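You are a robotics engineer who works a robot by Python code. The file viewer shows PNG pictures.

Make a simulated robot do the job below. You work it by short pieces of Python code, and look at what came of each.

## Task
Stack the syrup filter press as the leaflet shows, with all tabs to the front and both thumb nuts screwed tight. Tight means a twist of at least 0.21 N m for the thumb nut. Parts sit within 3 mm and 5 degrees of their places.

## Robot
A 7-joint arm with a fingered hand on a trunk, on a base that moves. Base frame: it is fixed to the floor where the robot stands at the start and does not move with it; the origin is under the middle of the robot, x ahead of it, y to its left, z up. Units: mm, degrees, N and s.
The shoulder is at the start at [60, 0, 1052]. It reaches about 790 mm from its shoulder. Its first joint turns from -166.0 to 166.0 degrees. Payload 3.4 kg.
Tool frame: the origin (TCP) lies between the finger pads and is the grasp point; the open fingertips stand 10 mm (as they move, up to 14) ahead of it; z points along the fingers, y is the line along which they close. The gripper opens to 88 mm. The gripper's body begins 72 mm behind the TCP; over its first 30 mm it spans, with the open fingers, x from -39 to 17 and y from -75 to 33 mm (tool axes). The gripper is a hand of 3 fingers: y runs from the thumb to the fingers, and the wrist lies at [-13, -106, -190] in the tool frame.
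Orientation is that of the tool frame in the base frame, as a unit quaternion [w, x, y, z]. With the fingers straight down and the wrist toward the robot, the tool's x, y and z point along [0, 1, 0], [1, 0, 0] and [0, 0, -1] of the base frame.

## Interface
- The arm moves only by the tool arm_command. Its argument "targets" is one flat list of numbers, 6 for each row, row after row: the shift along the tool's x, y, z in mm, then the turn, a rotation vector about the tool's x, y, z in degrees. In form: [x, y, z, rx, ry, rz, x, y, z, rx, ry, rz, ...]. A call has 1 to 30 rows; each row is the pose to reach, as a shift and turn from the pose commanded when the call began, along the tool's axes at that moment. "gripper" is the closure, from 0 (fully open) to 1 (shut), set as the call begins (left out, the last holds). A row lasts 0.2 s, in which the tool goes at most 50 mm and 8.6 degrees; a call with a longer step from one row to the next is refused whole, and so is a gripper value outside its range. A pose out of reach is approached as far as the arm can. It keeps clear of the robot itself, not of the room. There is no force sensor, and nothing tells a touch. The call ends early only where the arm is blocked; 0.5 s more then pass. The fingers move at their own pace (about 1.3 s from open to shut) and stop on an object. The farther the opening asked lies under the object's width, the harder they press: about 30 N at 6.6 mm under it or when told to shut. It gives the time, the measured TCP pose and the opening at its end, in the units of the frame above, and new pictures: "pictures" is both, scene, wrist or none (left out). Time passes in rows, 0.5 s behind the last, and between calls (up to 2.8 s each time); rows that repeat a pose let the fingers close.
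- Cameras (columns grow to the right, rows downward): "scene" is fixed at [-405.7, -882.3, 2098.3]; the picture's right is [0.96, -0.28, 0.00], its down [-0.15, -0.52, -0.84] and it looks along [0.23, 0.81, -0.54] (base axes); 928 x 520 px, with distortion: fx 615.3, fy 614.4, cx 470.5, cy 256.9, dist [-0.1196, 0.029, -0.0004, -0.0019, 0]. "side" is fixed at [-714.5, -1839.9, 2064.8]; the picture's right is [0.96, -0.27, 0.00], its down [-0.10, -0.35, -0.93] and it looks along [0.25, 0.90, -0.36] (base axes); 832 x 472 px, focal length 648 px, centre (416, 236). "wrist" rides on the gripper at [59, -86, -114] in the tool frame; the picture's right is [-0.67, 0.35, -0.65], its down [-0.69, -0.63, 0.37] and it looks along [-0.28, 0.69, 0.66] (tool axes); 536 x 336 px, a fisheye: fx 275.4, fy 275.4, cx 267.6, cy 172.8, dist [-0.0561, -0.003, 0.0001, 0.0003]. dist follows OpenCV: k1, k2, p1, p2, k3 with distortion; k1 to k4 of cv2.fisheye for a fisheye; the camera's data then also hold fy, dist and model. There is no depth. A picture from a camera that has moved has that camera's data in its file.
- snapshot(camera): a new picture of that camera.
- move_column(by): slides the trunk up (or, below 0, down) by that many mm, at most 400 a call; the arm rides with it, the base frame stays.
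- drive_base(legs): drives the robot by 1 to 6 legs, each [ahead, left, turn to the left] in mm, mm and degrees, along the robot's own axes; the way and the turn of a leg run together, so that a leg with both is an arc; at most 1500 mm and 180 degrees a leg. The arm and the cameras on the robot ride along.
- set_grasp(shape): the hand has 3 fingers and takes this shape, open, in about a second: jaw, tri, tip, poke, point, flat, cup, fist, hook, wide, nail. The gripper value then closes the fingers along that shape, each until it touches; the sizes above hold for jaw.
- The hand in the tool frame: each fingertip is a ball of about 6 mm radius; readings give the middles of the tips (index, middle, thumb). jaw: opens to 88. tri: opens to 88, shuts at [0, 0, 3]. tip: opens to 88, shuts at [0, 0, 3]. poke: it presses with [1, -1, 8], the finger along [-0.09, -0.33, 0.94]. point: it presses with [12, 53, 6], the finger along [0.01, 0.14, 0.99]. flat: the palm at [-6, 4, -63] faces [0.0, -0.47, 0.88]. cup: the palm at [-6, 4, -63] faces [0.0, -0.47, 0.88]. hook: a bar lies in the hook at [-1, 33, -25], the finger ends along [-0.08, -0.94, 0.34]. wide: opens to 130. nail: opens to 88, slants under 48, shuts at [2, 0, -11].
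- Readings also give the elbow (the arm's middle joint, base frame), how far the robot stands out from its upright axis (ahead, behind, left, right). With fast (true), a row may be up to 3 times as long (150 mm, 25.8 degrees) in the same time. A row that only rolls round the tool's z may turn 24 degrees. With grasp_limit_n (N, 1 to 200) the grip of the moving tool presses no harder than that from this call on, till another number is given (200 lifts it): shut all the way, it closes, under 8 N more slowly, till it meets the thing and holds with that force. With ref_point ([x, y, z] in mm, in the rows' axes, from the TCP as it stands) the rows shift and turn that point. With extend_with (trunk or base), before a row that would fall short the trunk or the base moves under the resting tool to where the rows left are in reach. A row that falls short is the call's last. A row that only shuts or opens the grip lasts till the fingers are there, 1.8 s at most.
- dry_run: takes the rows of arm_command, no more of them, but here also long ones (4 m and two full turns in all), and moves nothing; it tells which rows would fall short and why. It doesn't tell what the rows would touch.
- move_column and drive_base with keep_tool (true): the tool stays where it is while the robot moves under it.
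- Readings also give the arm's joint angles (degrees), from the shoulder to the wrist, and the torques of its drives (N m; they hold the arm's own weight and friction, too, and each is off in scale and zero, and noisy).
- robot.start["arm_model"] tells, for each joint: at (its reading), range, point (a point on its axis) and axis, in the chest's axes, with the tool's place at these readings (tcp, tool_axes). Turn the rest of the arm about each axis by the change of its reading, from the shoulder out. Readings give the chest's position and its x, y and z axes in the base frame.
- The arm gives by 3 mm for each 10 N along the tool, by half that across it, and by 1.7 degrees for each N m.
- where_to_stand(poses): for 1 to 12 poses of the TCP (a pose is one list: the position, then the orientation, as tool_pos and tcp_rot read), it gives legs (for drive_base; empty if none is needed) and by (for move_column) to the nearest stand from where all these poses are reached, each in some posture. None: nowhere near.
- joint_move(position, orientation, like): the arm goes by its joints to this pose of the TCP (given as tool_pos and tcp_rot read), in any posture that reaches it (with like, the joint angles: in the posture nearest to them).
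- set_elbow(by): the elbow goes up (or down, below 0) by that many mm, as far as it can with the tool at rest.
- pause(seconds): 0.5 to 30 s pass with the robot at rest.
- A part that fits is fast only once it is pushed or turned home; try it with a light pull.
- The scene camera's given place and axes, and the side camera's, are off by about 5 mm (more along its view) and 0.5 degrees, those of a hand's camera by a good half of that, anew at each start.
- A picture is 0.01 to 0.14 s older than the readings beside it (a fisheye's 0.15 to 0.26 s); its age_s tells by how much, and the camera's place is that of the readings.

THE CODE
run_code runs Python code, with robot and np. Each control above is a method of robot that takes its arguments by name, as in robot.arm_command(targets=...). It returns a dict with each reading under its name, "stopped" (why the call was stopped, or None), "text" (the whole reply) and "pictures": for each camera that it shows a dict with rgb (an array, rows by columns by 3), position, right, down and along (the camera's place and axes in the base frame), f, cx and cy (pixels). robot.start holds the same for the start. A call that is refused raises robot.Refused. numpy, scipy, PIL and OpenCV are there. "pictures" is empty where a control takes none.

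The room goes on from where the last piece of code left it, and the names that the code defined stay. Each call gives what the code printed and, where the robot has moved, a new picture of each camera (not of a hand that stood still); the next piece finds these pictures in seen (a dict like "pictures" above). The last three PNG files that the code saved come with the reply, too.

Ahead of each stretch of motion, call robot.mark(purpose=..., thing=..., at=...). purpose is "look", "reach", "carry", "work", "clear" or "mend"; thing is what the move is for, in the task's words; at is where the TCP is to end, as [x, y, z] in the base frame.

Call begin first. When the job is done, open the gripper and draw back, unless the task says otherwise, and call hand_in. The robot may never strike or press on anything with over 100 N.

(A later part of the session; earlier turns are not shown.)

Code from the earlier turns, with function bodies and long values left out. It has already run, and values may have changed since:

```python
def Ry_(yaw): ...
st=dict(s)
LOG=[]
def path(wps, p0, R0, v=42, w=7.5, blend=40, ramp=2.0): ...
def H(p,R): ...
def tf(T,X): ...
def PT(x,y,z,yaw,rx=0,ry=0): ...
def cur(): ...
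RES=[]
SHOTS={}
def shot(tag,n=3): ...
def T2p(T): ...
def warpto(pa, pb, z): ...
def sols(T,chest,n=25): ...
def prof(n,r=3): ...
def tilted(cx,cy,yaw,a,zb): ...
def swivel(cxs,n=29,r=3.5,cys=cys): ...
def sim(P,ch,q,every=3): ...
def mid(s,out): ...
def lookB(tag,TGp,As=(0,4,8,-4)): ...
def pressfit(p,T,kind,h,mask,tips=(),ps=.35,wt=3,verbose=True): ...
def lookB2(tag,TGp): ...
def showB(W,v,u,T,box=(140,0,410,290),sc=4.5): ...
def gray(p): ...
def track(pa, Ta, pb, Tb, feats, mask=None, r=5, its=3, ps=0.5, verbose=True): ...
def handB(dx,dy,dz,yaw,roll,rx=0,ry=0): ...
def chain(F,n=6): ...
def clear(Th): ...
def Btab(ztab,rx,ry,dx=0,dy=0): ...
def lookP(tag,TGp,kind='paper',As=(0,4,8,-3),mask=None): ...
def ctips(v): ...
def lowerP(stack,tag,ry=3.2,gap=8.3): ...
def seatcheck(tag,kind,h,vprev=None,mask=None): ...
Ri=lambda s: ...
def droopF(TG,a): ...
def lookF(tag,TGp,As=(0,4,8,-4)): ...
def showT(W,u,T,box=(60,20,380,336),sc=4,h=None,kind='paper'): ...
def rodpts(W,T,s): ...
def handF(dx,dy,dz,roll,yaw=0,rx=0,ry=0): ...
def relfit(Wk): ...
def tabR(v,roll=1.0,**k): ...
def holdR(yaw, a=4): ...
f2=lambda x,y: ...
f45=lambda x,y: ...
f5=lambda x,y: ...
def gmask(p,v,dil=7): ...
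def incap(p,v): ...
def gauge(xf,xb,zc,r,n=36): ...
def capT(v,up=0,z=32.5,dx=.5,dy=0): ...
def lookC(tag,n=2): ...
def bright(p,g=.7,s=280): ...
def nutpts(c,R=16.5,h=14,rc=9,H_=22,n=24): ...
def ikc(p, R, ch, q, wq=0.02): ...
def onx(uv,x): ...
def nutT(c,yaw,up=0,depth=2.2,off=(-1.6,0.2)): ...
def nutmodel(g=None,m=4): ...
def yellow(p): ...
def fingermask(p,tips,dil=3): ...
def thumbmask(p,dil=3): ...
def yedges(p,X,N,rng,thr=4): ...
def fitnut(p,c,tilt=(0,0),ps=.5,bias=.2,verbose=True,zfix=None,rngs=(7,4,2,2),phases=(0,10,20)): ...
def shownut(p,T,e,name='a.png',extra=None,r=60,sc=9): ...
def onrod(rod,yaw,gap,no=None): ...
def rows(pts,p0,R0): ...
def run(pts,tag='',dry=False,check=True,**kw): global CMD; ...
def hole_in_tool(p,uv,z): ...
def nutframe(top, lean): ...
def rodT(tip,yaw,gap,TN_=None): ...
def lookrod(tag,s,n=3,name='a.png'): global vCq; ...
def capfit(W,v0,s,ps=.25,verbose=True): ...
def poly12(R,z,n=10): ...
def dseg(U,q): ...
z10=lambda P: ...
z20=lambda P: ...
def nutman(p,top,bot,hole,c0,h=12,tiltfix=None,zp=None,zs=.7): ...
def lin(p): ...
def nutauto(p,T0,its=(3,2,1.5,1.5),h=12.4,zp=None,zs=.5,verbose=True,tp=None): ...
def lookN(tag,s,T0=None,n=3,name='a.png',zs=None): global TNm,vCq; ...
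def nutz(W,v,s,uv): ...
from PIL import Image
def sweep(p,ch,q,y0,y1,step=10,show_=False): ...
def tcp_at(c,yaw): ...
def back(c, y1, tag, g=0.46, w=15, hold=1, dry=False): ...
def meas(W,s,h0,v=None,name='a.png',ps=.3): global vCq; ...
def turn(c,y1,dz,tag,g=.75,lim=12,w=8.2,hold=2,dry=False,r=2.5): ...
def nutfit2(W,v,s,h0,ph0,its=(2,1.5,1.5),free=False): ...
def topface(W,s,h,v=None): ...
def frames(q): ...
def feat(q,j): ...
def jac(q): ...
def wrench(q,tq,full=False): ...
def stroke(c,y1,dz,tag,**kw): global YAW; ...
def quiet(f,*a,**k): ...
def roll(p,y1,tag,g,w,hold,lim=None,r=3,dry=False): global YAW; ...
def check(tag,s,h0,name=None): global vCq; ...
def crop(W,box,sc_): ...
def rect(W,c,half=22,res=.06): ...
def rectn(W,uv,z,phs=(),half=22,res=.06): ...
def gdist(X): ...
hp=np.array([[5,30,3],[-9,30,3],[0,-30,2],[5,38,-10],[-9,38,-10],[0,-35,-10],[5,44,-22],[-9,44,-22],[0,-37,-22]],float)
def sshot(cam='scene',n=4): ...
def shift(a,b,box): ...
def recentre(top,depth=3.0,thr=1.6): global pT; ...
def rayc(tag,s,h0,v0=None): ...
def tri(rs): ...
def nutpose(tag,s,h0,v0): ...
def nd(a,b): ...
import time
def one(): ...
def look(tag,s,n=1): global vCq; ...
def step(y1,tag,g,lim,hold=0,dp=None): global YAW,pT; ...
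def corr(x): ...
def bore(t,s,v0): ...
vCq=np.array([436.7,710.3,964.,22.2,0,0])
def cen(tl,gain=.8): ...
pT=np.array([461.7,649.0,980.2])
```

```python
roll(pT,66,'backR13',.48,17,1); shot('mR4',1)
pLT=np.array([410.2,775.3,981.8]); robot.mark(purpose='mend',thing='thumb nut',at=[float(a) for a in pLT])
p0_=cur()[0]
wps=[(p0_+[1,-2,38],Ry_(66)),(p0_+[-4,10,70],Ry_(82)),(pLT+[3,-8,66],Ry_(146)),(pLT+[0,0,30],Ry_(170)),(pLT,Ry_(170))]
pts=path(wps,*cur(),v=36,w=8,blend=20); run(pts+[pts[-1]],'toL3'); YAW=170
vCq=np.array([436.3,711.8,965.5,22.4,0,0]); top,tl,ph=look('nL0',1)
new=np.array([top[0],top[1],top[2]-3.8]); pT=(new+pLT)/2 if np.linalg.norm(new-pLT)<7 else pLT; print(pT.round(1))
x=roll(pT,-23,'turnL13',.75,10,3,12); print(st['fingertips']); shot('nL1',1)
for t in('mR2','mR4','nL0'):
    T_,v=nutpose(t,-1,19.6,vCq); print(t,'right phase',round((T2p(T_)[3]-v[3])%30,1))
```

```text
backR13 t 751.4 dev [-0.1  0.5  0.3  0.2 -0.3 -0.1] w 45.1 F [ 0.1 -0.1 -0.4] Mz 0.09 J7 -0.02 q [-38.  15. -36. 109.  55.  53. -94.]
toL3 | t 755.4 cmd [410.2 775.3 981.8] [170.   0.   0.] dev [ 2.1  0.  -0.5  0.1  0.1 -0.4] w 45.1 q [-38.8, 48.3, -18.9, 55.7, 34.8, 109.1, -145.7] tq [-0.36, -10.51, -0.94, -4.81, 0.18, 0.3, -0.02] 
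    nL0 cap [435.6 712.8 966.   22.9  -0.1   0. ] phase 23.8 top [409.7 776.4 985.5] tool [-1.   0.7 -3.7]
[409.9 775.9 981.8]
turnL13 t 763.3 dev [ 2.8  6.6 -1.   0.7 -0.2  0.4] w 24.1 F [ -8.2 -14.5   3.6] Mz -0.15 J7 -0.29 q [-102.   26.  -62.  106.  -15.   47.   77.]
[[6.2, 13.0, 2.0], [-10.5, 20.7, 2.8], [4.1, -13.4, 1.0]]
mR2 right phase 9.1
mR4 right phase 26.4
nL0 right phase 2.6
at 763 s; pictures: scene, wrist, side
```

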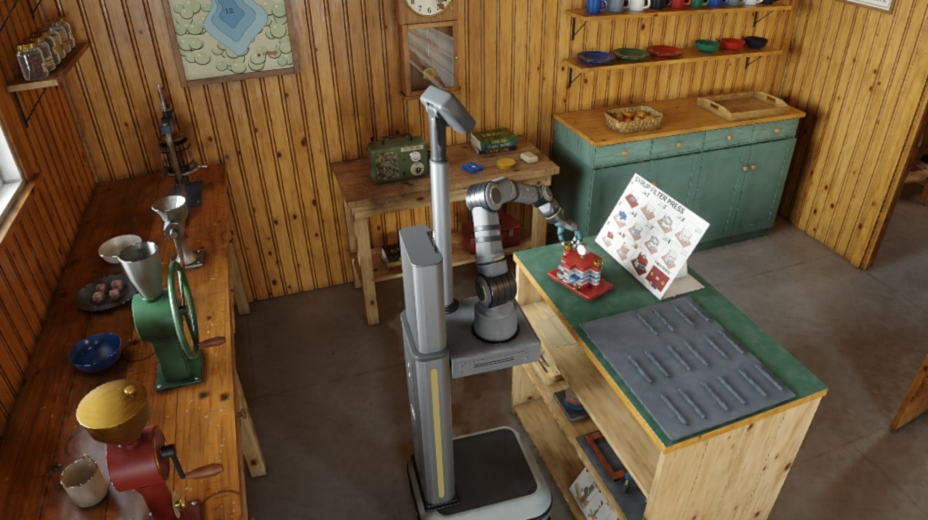

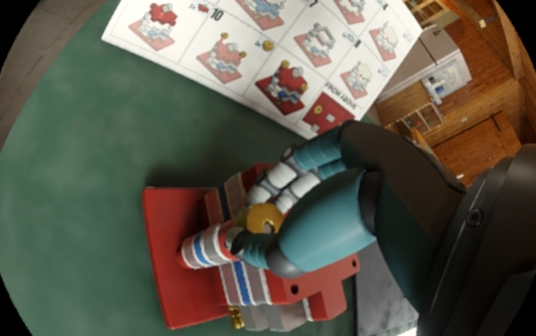

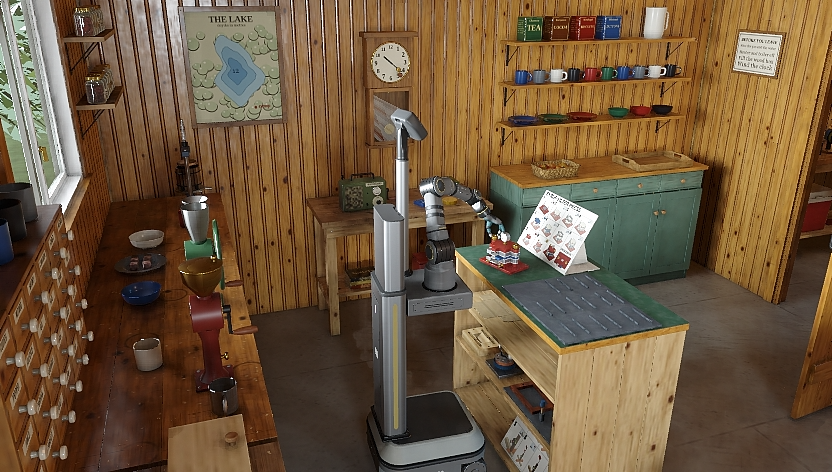

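```python
roll(pT,70,'backL13',.50,14,3)
top,tl,ph=look('nL2',1,2)
```

```text
backL13 t 767.6 dev [ 1.8  0.5  0.3 -0.  -0.2 -0. ] w 43.9 F [-0.  -0.4 -0.3] Mz 0.06 J7 -0.01 q [-52.  12. -28. 111.  50.  41. -79.]
    nL2 cap [436.1 711.3 964.3  23.4   1.1   0. ] phase 0.1 top [409.3 774.1 985.3] tool [-0.1 -1.9 -3.5]
at 768 s; pictures: scene, wrist, side
```

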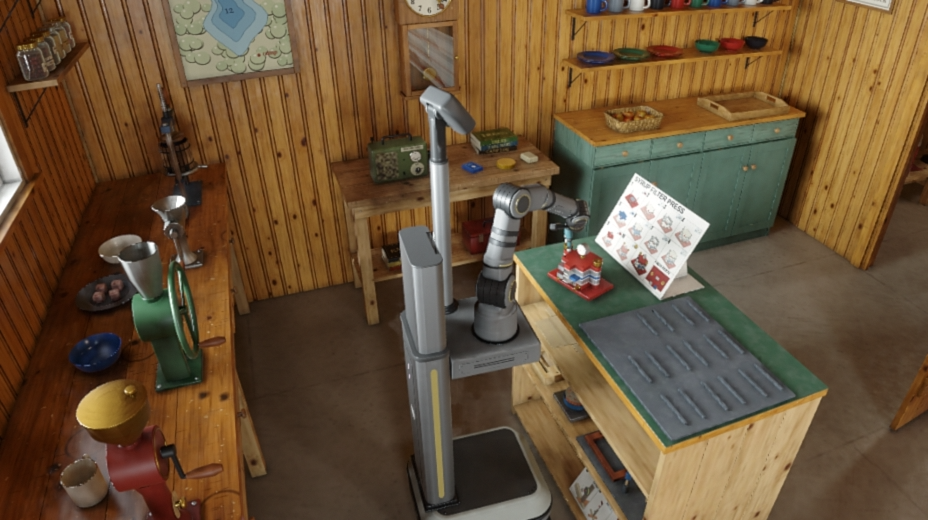

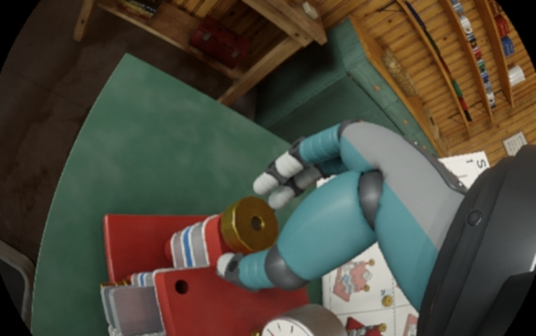

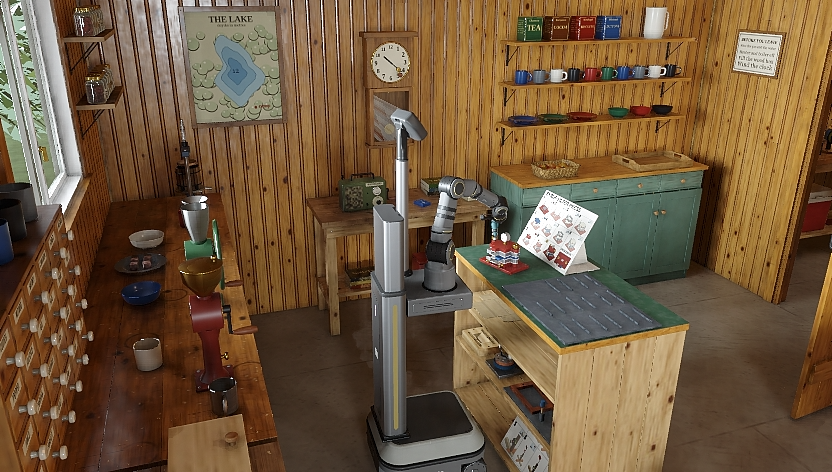

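```python
top,tl,ph=look('nL3',1,2)
Image.fromarray(nd(SHOTS['nL2'],SHOTS['nL3'])).resize((1072,672)).save('a.png')
```

```text
nL3 cap [436.1 711.2 964.3  23.4   1.2   0. ] phase 0.3 top [409.3 774.1 985.3] tool [-0.  -1.9 -3.5]
at 768 s; pictures: a.png
```

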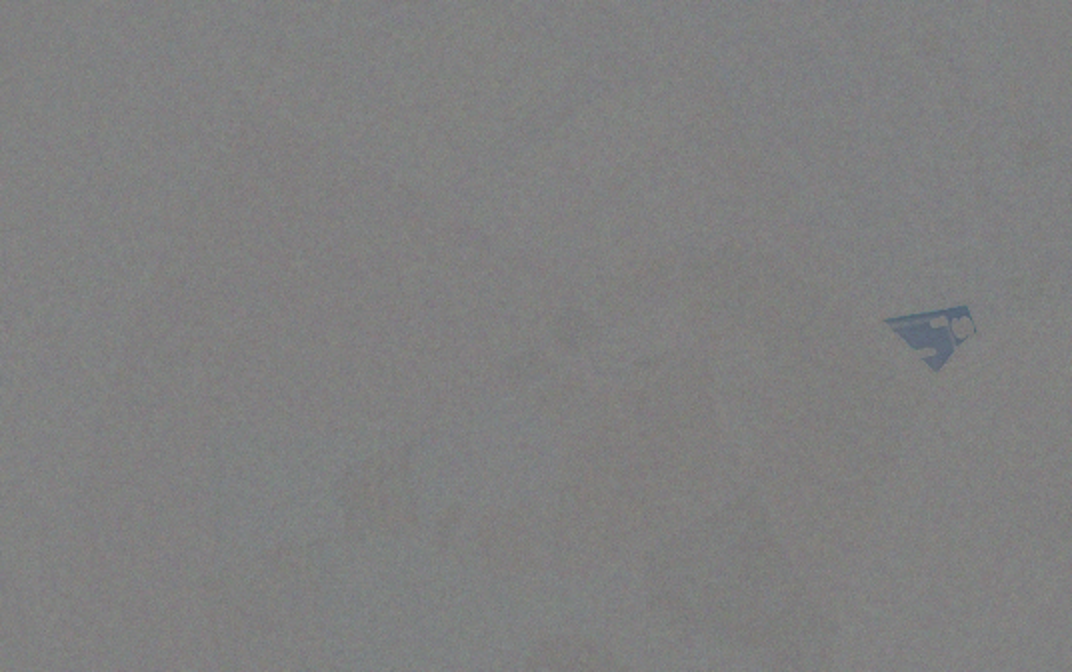

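```python
pT=pT+Ry_(70)@np.array([-.8,-1.2,0])
x=step(46,'gL1',.79,19,hold=4); look('gL1',1)
if x[5]>-.28: x=step(37,'gL2',.79,19); look('gL2',1)
```

```text
gL1 t 769.7 yaw 46 dev [-2.1  3.  -0.6] w 23.2 F [ 2.  -3.6  2.6] Mz -0.34 tips [[7.1, 16.2, 3.0], [-9.6, 19.5, 3.1], [-4.3, -18.0, 2.5]]
    gL1 cap [437.3 709.3 966.8  22.4   0.1  -0.5] phase 28.7 top [411.3 772.  986.5] tool [-2.4 -1.  -4.7]
at 770 s; pictures: scene, wrist, side
```

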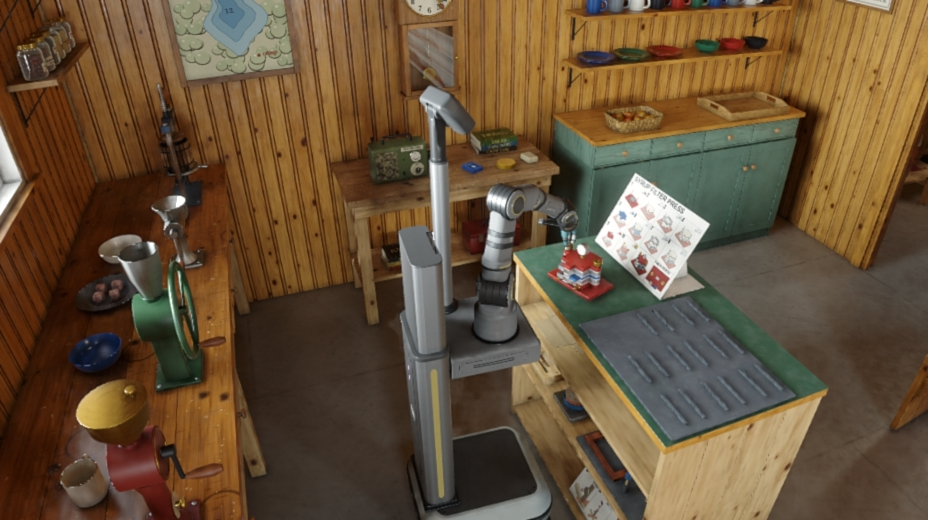

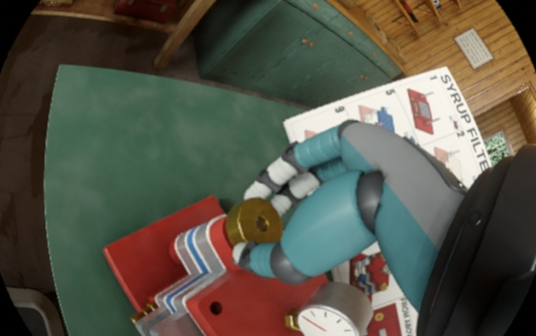

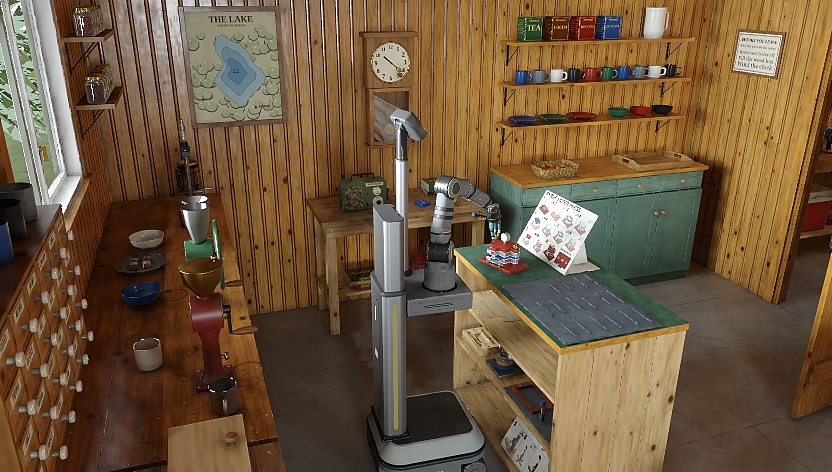

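```python
vCq=np.array([436.5,711.0,964.4,22.4,0,0]); Tc=PT(*vCq)
pRT=np.array([462.3,647.8,979.2])
robot.mark(purpose='mend',thing='thumb nut',at=[float(a) for a in pRT])
p0_=cur()[0]
wps=[(p0_+[0,1,38],Ry_(46)),(p0_+[4,-10,72],Ry_(48)),(pRT+[-3,8,70],Ry_(55)),(pRT+[0,0,34],Ry_(58)),(pRT,Ry_(58))]
pts=[(p0_,Ry_(46))]*3+path(wps,*cur(),v=32,w=8,blend=20); pts+=[pts[-1]]
run(pts,'toR3',gripper=.48); YAW=58; pT=pRT.copy()
top,tl,ph=look('nR0',-1,3)
T_,v=nutpose('nR0',1,19.6,vCq); print('left phase',round((T2p(T_)[3]-v[3])%30,1))
Image.fromarray(np.concatenate([bore(t,-1,vCq) for t in('mR0','mR1c','mR4','nR0')],1)).save('a.png')
```

```text
toR3 | t 774.3 cmd [462.3 647.8 979.2] [58.  0.  0.] dev [-0.2 -0.1 -0.5  0.3 -0.2 -0.2] w 45.0 q [-46.3, 13.4, -43.8, 112.1, 56.0, 48.0, -88.6] tq [0.2, -5.07, -0.72, -5.49, 0.54, -0.01, -0.02] 
    nR0 cap [434.4 710.1 965.1  22.4   0.2   0.3] phase 11.4 top [460.6 648.  984.4] tool [ 1.6 -0.7 -5.2]
left phase 2.5
mR0 far 0.72 near -4.72 span 5.44 phase 29.9 cap [436.82 709.28 962.17  22.33   0.19   0.18]
mR1c far 1.08 near -4.6 span 5.68 phase 24.4 cap [435.99 712.31 965.31  22.69   0.54   0.18]
mR4 far 1.04 near -4.96 span 6.0 phase 26.6 cap [436.15 710.38 965.35  22.76   0.29   0.23]
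nR0 far 1.04 near -4.52 span 5.56 phase 9.6 cap [434.43 710.13 965.05  22.44   0.18   0.25]
at 774 s; pictures: scene, wrist, side, a.png
```

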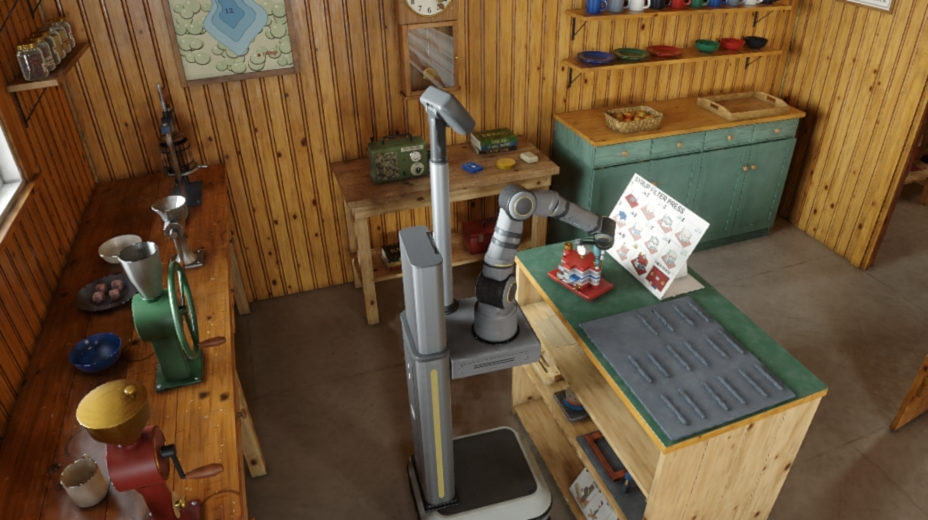

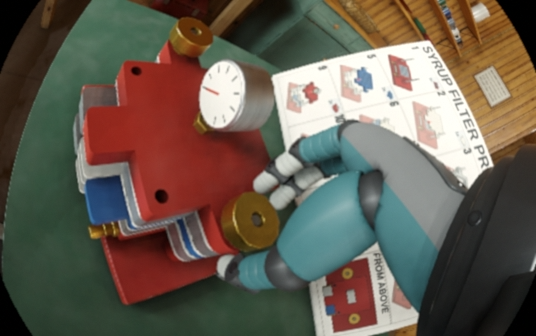

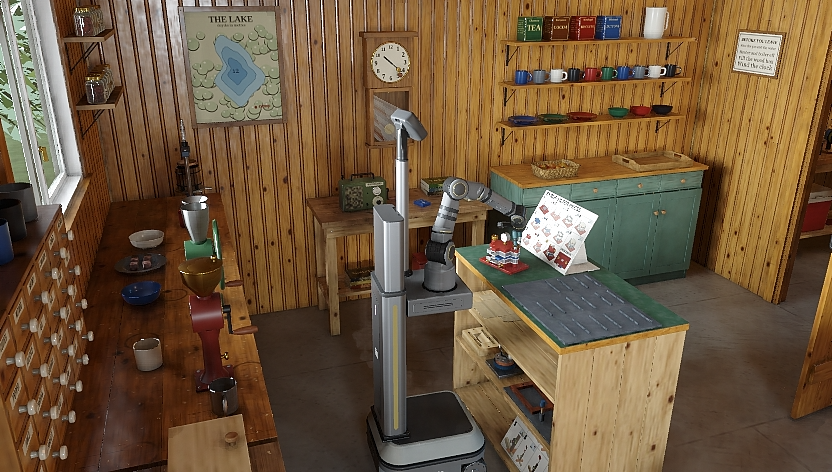

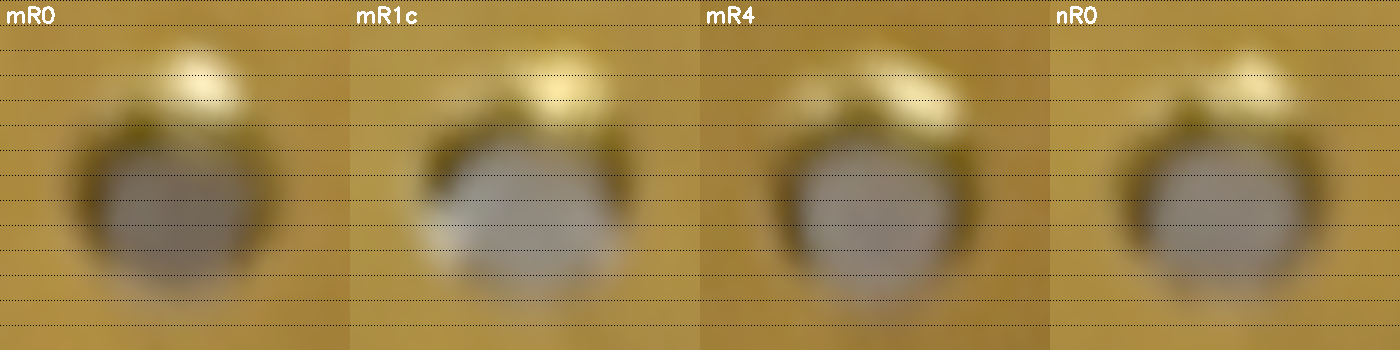

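```python
top,tl,ph=look('nR0b',-1,2)
pT=pT+Ry_(58)@np.array([(tl[0]-.2)*.8,tl[1]*.7,0])+[0,0,1.0]; print(pT.round(1))
x=step(41,'gR1',.79,19,hold=4); top,tl,ph=look('gR1',-1,3)
ims=[]
for t in('nR0b','gR1'): W=SHOTS[t]; T_,v=nutpose(t,-1,19.6,vCq); ims.append(rect(W,T_[:3,3],20,.07))
Image.fromarray(np.concatenate(ims,1)).save('a.png')
```

```text
nR0b cap [434.4 710.1 965.   22.4   0.2   0.3] phase 9.0 top [460.6 648.1 984.4] tool [ 1.6 -0.7 -5.2]
[461.1 648.  980.2]
gR1 t 776.2 yaw 41 dev [-0.4  1.  -0.8] w 22.0 F [ 1.5 -1.9  3.6] Mz -0.26 tips [[7.9, 17.1, 3.0], [-8.8, 17.6, 3.0], [-4.1, -18.3, 1.4]]
    gR1 cap [435.9 709.9 966.3  22.2   0.3   0. ] phase 7.1 top [461.4 647.6 985.6] tool [-0.5 -0.  -5.4]
at 776 s; pictures: scene, wrist, side, a.png
```

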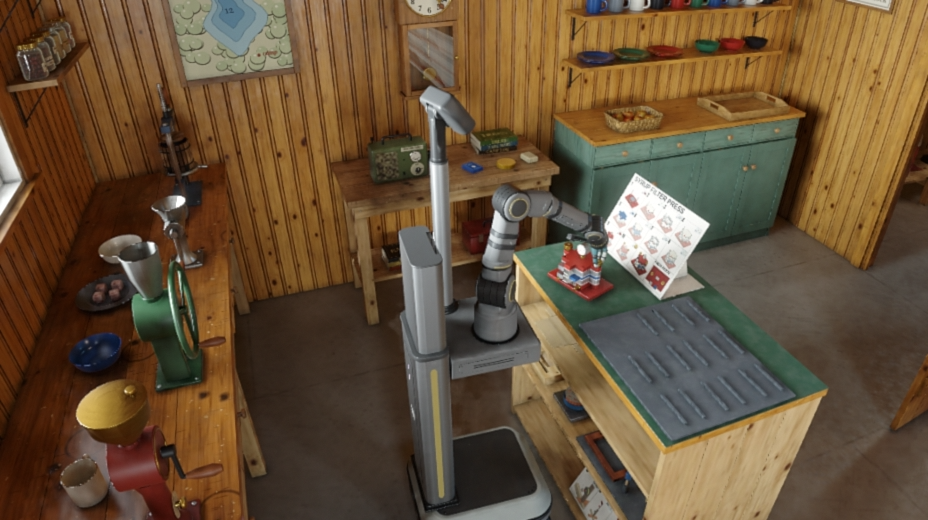

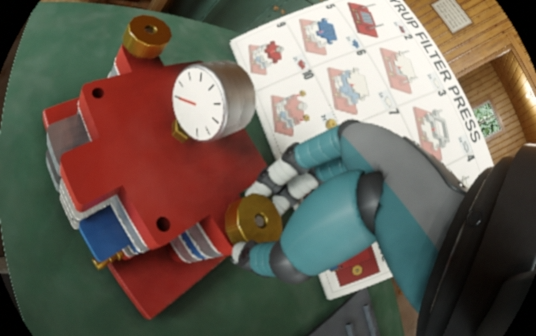

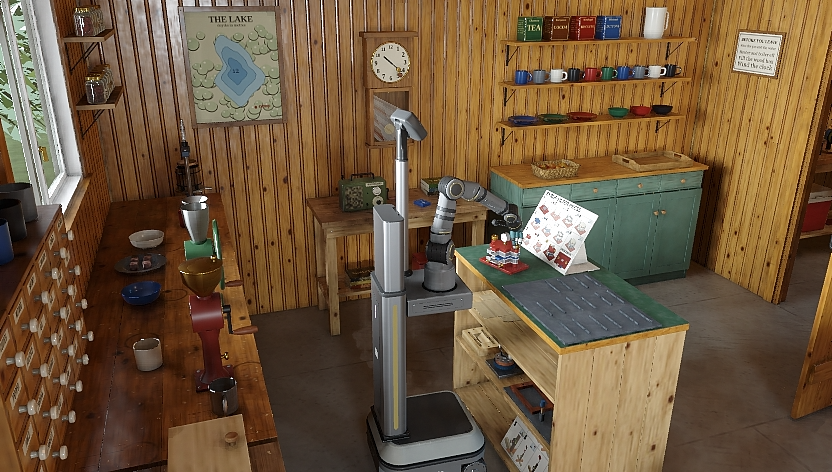

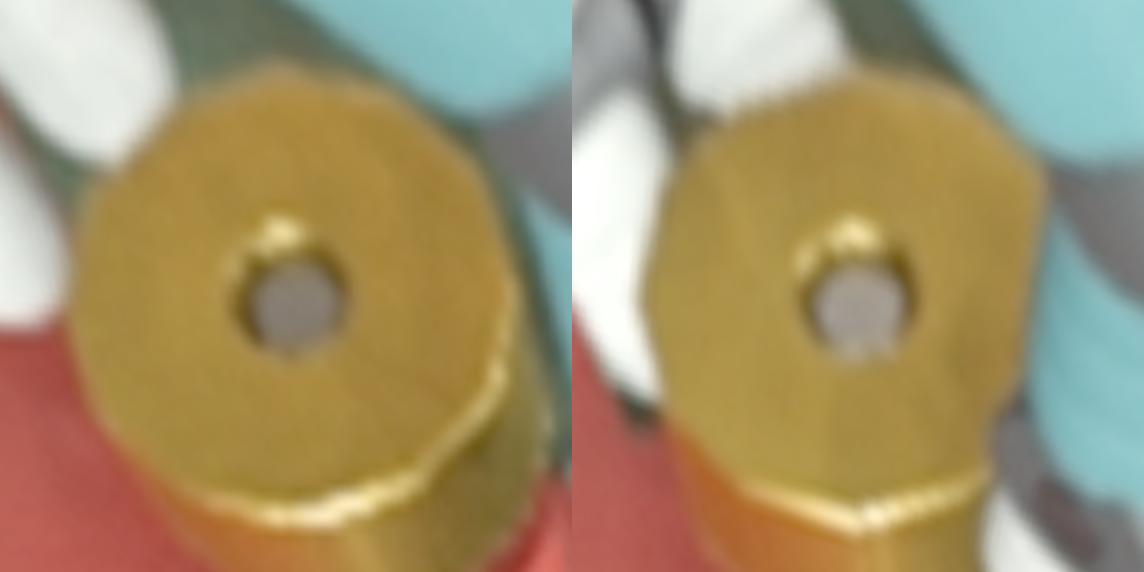

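```python
x=step(34,'gR2',.79,19); top,tl,ph=look('gR2',-1,3); print(st['joint torques'])
T_,v=nutpose('gR2',1,19.6,vCq); print('left phase',round((T2p(T_)[3]-v[3])%30,1))
```

```text
gR2 t 777.6 yaw 34 dev [-0.2  0.7 -0.5] w 21.7 F [ 0.6 -1.6  3.8] Mz -0.3 tips [[5.9, 18.2, 2.5], [-8.8, 17.3, 3.2], [-2.6, -18.2, 1.7]]
    gR2 cap [436.2 710.4 966.1  22.4   0.6  -0.1] phase 26.4 top [461.2 648.1 985. ] tool [-0.   0.1 -4.8]
[0.45, -5.24, -1.89, -6.66, 0.36, -0.85, 0.23]
left phase 29.1
at 778 s; pictures: scene, wrist, side
```

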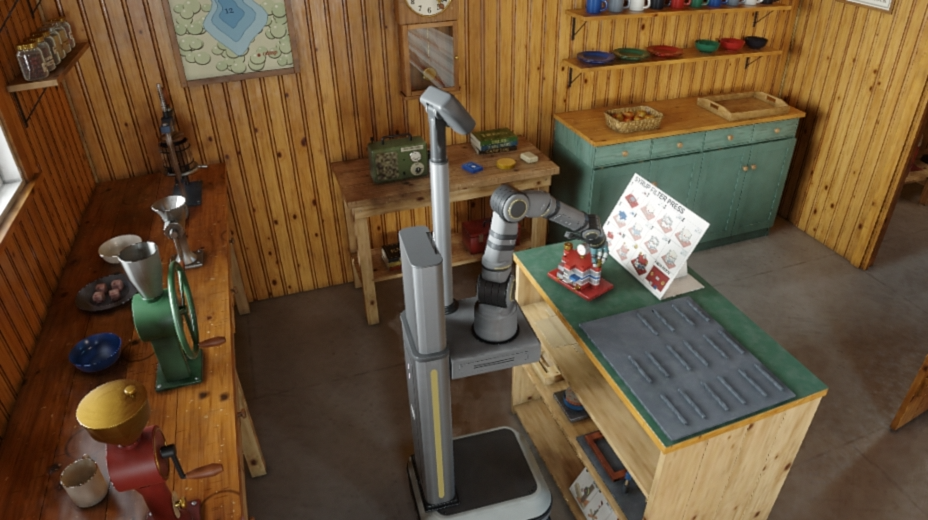

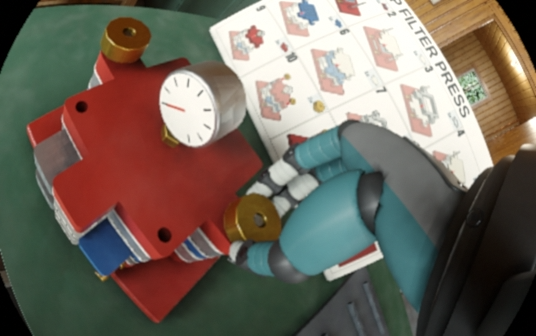

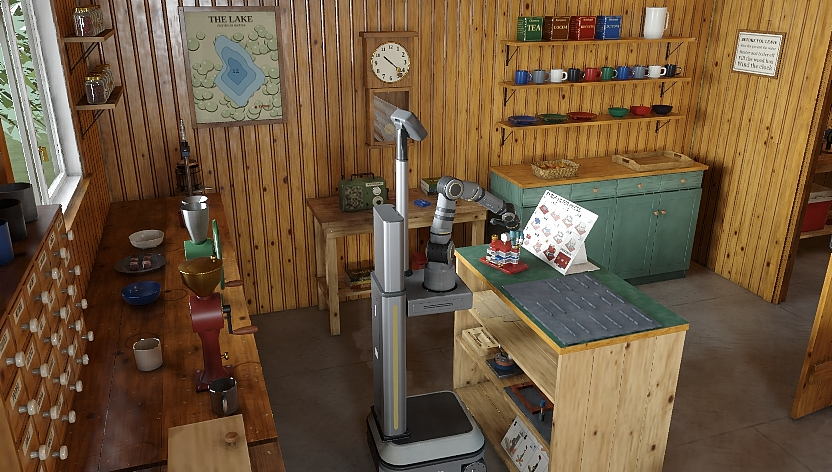

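```python
pE=np.array([380.,635.,1105.])
robot.mark(purpose='clear',thing='thumb nut',at=[float(a) for a in pE])
p0_=cur()[0]
pts=[(p0_,Ry_(34))]*3+path([(p0_+[0,-1,35],Ry_(34)),(p0_+[-6,-4,66],Ry_(31))],*cur(),v=26,w=8,blend=15,ramp=1.5)
run(pts,'relR3',gripper=.48); shot('h0',2)
for s in(1,-1):
    T_,v=nutpose('h0',s,19.6,vCq); print(s,'phase',round((T2p(T_)[3]-v[3])%30,1),v.round(1))
```

```text
relR3 | t 781.5 cmd [ 455.12  643.98 1046.2 ] [31.  0.  0.] dev [-0.5 -1.5 -0.8 -0.1 -0.2 -0.5] w 45.0 q [-57.5, -5.8, -43.4, 115.5, 11.9, 33.6, -25.7] tq [-0.11, -2.65, 0.51, -5.67, 0.29, -0.38, -0.02] 
1 phase 29.2 [435.3 712.4 966.3  22.8   0.5  -0. ]
-1 phase 19.6 [435.3 712.4 966.3  22.8   0.5  -0. ]
at 782 s; pictures: scene, wrist, side
```

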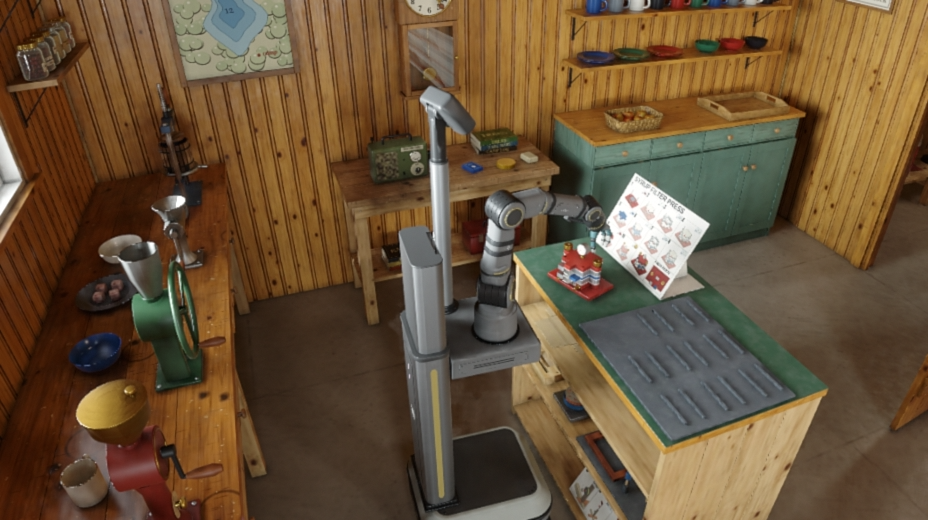

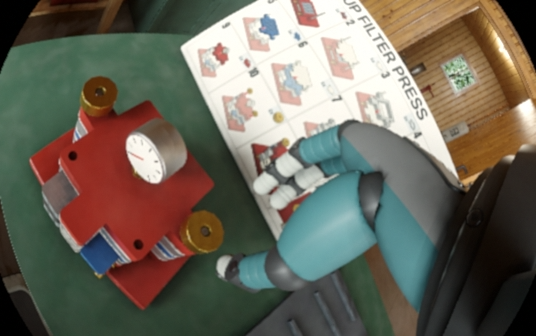

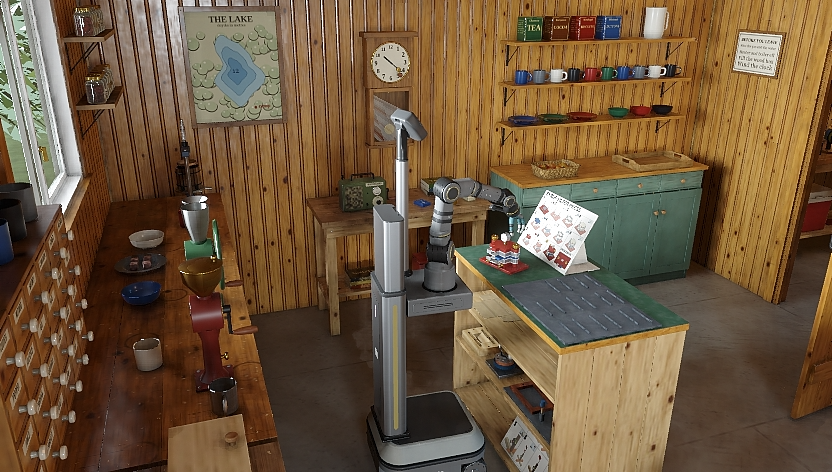

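```python
shot('h1',2)
for s in(1,-1):
    T_,v=nutpose('h1',s,19.6,vCq); print(s,'phase',round((T2p(T_)[3]-v[3])%30,1),v.round(1))
Image.fromarray(nd(SHOTS['h0'],SHOTS['h1'])).resize((1072,672)).save('a.png')
```

```text
1 phase 2.0 [435.2 712.4 966.4  22.8   0.4  -0.1]
-1 phase 19.8 [435.2 712.4 966.4  22.8   0.4  -0.1]
at 785 s; pictures: a.png
```

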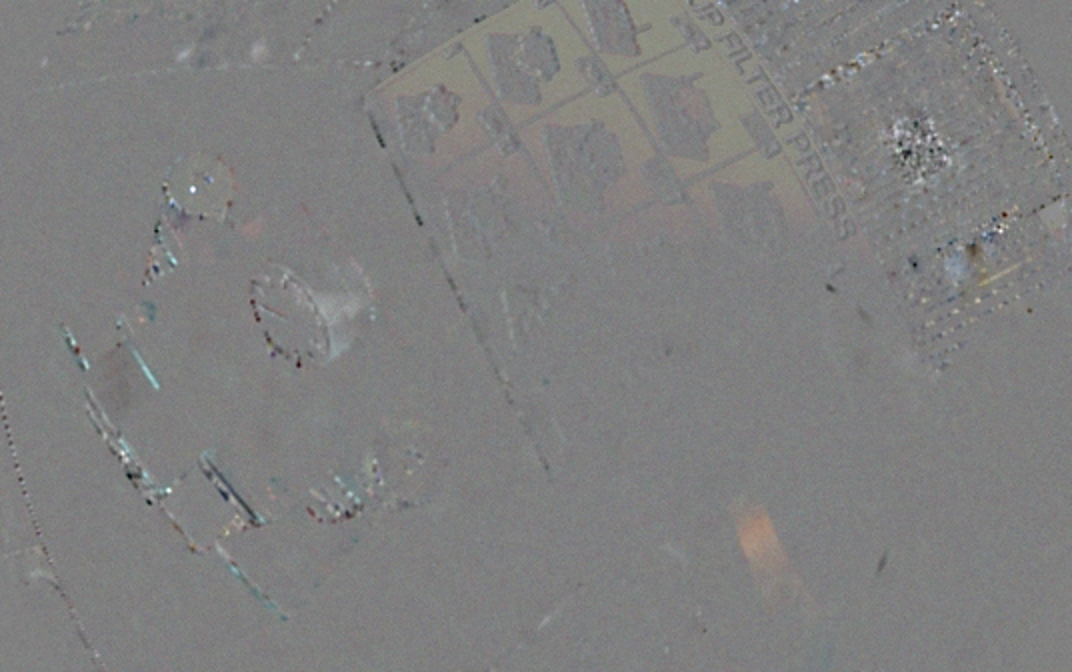

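```python
pLT=np.array([410.0,774.6,981.6]); robot.mark(purpose='mend',thing='thumb nut',at=[float(a) for a in pLT])
p0_=cur()[0]
wps=[(p0_+[-8,22,8],Ry_(40)),(pLT+[3,-8,70],Ry_(66)),(pLT+[0,0,32],Ry_(74)),(pLT,Ry_(74))]
pts=path(wps,*cur(),v=34,w=8,blend=20); print([round(float((gdist(tf(H(p,R),hp))-7).min())) for p,R in pts])
run(pts+[pts[-1]],'toL4'); YAW=74; pT=pLT.copy()
vCq=np.array([436.2,711.4,965.2,22.8,0,0])-np.r_[RES[-1][1][:3]-[1.5,.5,-.3],0,0,0]; top,tl,ph=look('oL0',1)
d=Ry_(74)@np.array([tl[0]-.8,tl[1]*.8,0])+[0,0,(-tl[2]-4)*.7]
if np.linalg.norm(d)<6: pT=pT+d
print(pT.round(1))
x=roll(pT,0,'turnL14',.75,9,3,12,r=2); print(st['fingertips'])
```

```text
[44, 35, 26, 30, 31, 32, 21, 17, 16]
toL4 | t 787.6 cmd [410.  774.6 981.6] [74.  0.  0.] dev [ 0.   0.1 -0.2 -0.  -0.2 -0.3] w 45.0 q [-61.4, 13.7, -39.7, 110.3, 54.2, 46.3, -84.5] tq [0.08, -5.81, -1.15, -5.69, 0.34, 0.08, 0.06] 
    oL0 cap [438.4 711.7 964.6  23.1   1.2   0. ] phase 4.7 top [411.6 774.6 985.5] tool [-1.5  0.4 -3.9]
[412.3 774.3 981.5]
turnL14 t 792.3 dev [ 0.2 -3.   0.5 -0.2 -0.1 -0.2] w 23.6 F [ 0.6 10.   0.4] Mz -0.31 J7 0.56 q [-114.   27.  -80.  114.    5.   31.   39.]
[[3.6, 16.1, 2.8], [-9.0, 15.9, 1.8], [-4.7, -18.1, 1.7]]
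at 792 s; pictures: scene, wrist, side
```

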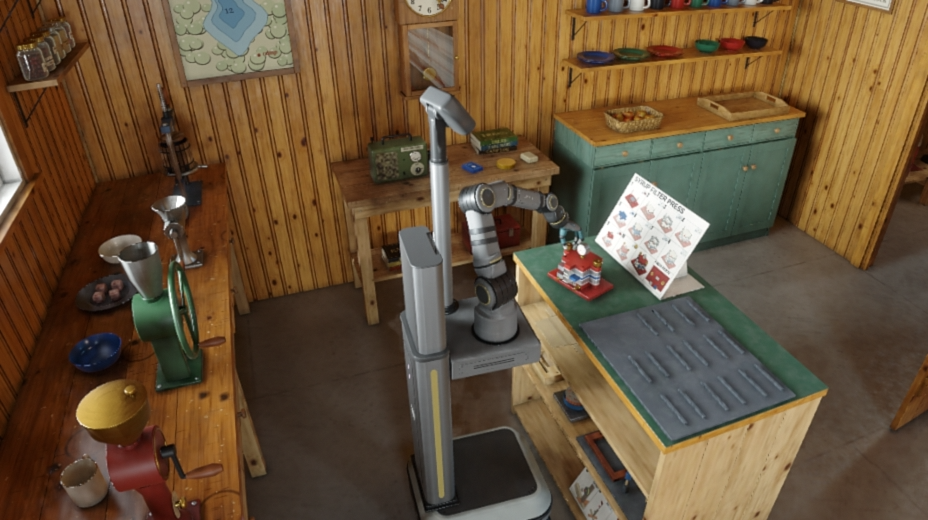

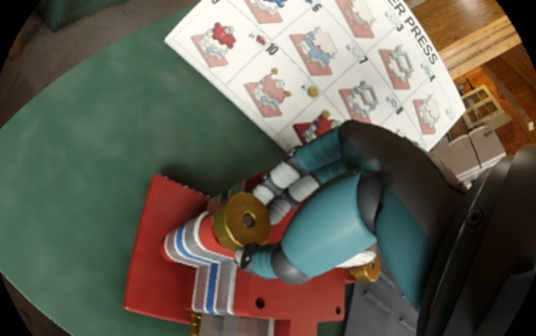

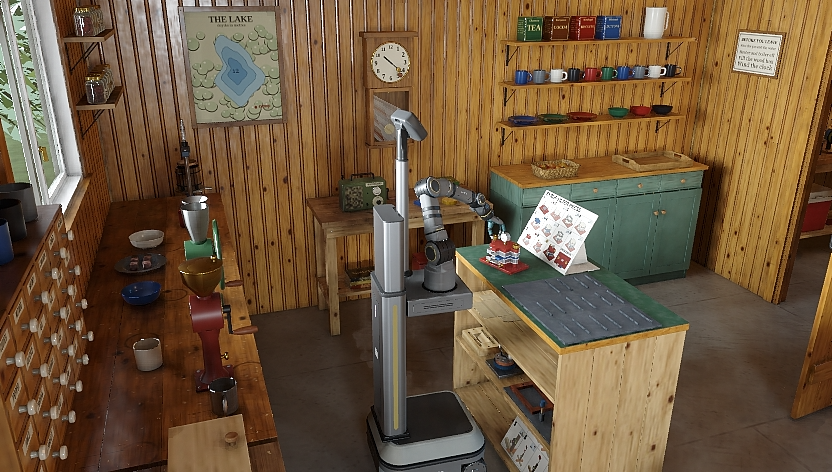

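```python
shot('oL1',1); time.sleep(1); shot('oL2',1)
Image.fromarray(nd(SHOTS['oL1'],SHOTS['oL2'])).resize((1072,672)).save('a.png')
```

```text
at 793 s; pictures: a.png
```

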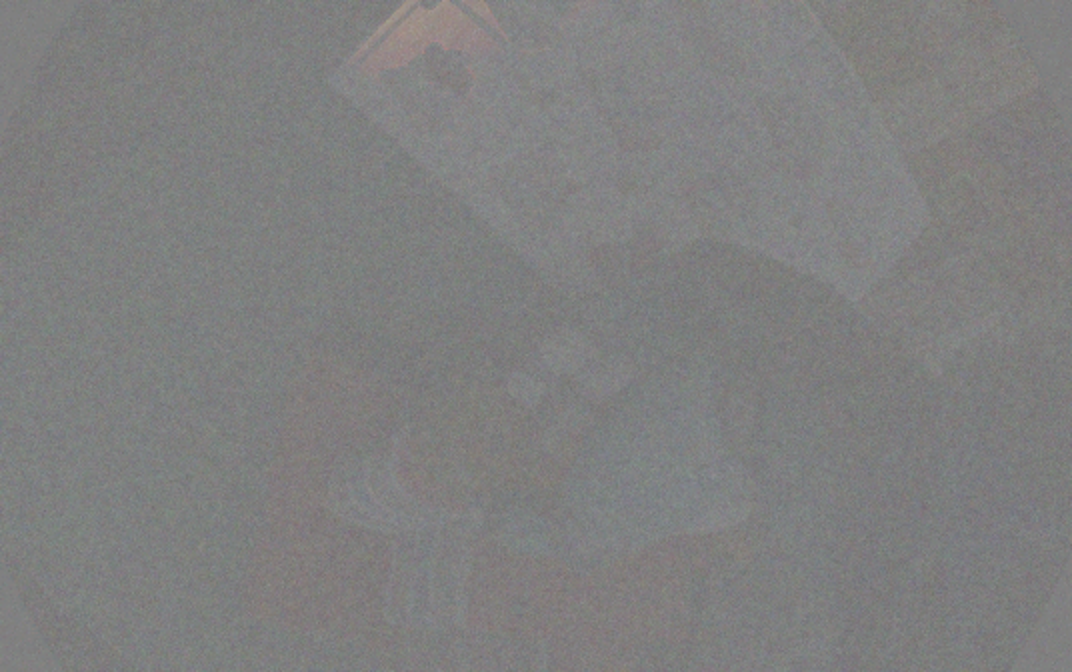

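```python
pE=np.array([385.,690.,1110.])
robot.mark(purpose='clear',thing='thumb nut',at=[float(a) for a in pE])
p0_=cur()[0]
pts=[(p0_,Ry_(0))]*3+path([(p0_+[-1,1,36],Ry_(0)),(p0_+[-2,-4,76],Ry_(3)),(np.array([430.,690.,1085.]),Ry_(20))],*cur(),v=30,w=8,blend=18,ramp=1.5)
print([round(float((gdist(tf(H(p,R),hp))-7).min())) for p,R in pts])
run(pts+[pts[-1]],'relL4',gripper=.48); YAW=20; shot('k0',2)
vCq=np.array([436.,711.5,965.3,22.8,0,0])
for s in(1,-1):
    T_,v=nutpose('k0',s,19.6,vCq); print(s,'phase',round((T2p(T_)[3]-v[3])%30,1),v.round(1))
```

```text
[27, 27, 27, 25, 28, 40, 43, 45, 53, 58]
relL4 | t 796.5 cmd [ 430.  690. 1085.] [20.  0.  0.] dev [ 2.3  1.1 -1.7  0.2 -0.1 -0.2] w 45.4 q [-145.8, 14.5, -128.1, 112.5, 17.5, 39.9, -9.2] tq [-0.27, 2.08, -1.34, -5.49, 0.19, -0.43, 0.03] 
1 phase 27.4 [432.8 710.5 966.9  22.6   0.1   0. ]
-1 phase 9.5 [432.8 710.5 966.9  22.6   0.1   0. ]
at 797 s; pictures: scene, wrist, side
```

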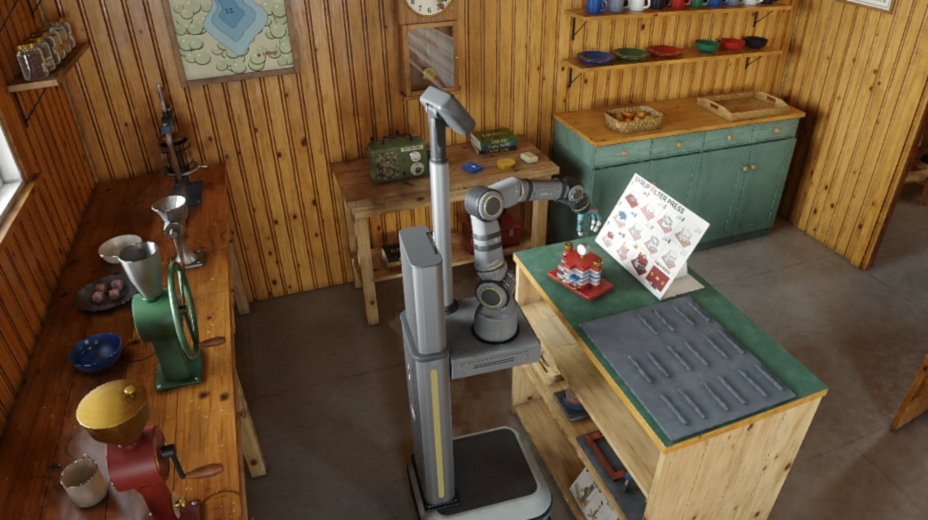

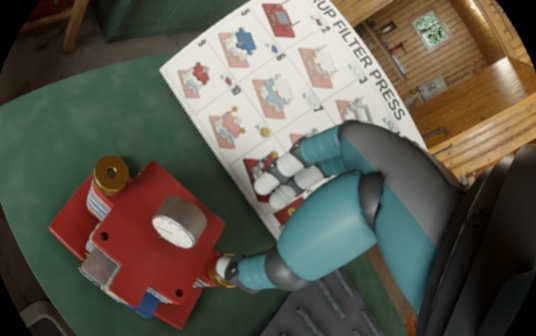

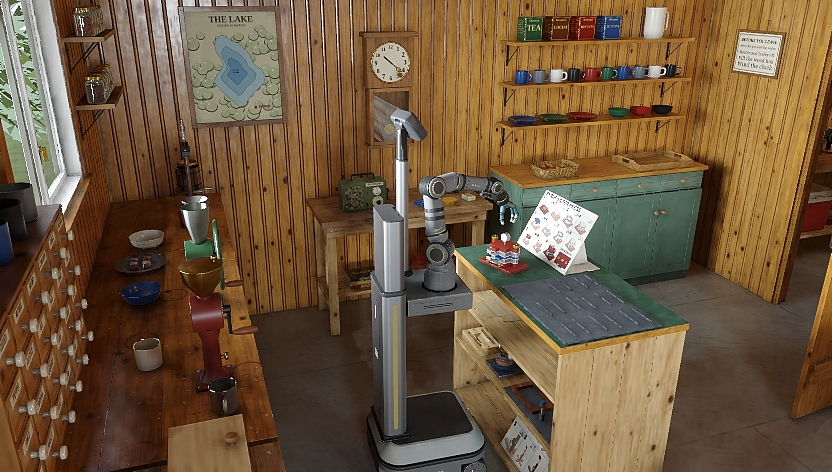

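```python
shot('k1',4); ims=[]
for s in(1,-1):
    T_,v=nutpose('k1',s,19.6,vCq); print(s,'phase',round((T2p(T_)[3]-v[3])%30,1),v.round(1))
    for t in('h1','k1'):
        T_,v=nutpose(t,s,19.6,vCq); ims.append(rect(SHOTS[t],T_[:3,3],20,.1))
Image.fromarray(nd(SHOTS['k0'],SHOTS['k1'])).resize((1072,672)).save('a.png'); Image.fromarray(np.concatenate(ims,1)).save('b.png')
```

```text
1 phase 2.1 [433.  710.4 966.7  22.6   0.1  -0. ]
-1 phase 6.6 [433.  710.4 966.7  22.6   0.1  -0. ]
at 800 s; pictures: a.png, b.png
```

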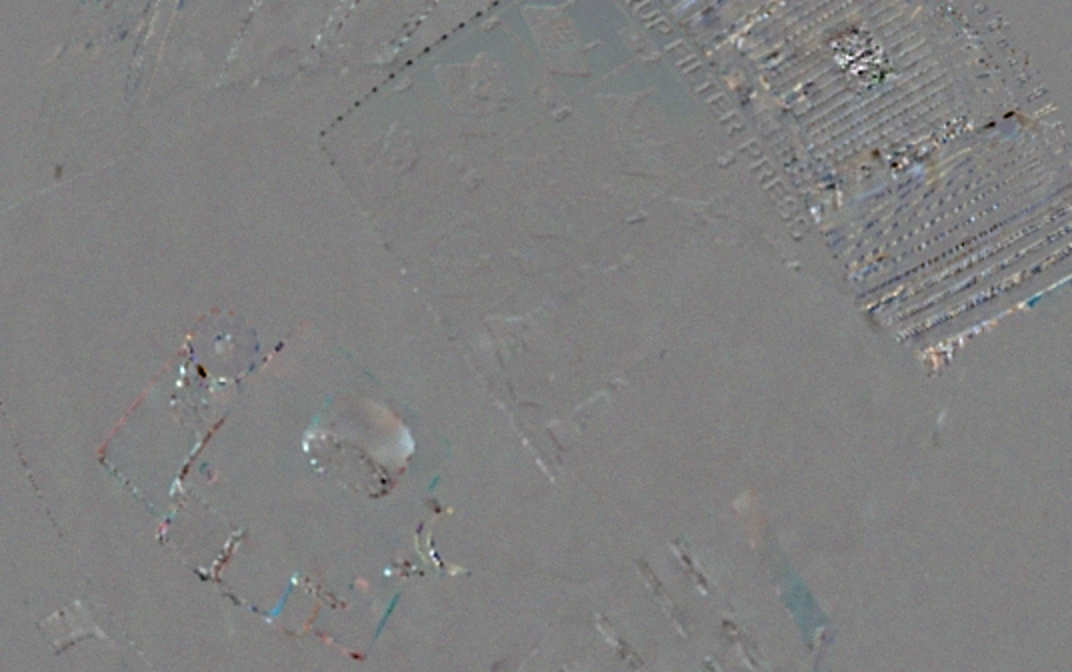

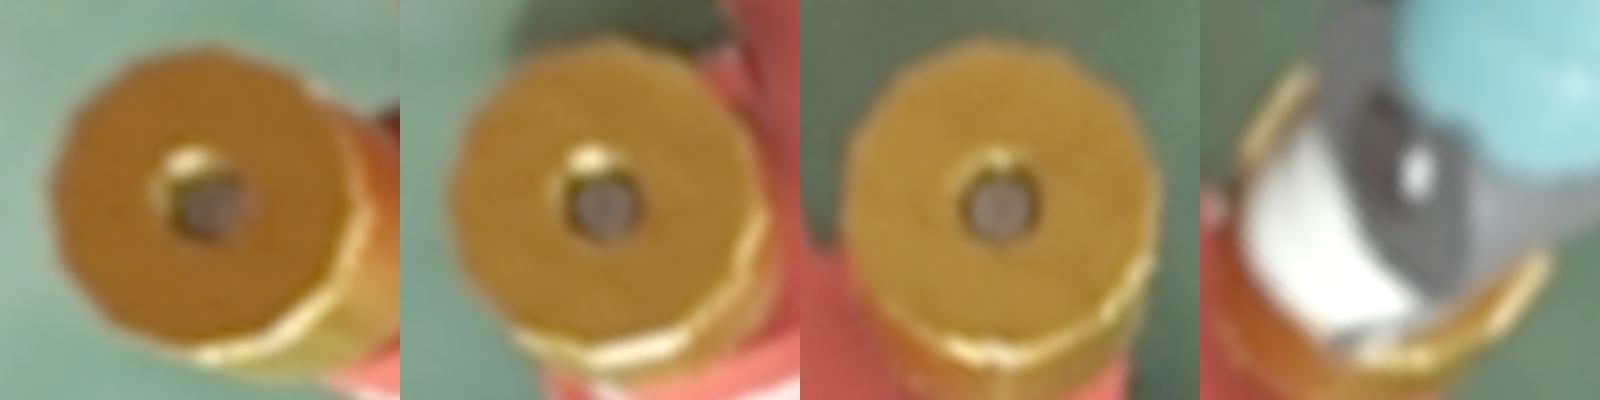

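```python
shot('k2',4)
T_,v=nutpose('k2',1,19.6,vCq); print('phase',round((T2p(T_)[3]-v[3])%30,1),v.round(1))
Image.fromarray(nd(SHOTS['k1'],SHOTS['k2'])).crop((30,130,270,336)).resize((960,824)).save('a.png')
```

```text
phase 7.4 [432.9 710.4 966.8  22.6   0.1  -0. ]
at 803 s; pictures: a.png
```

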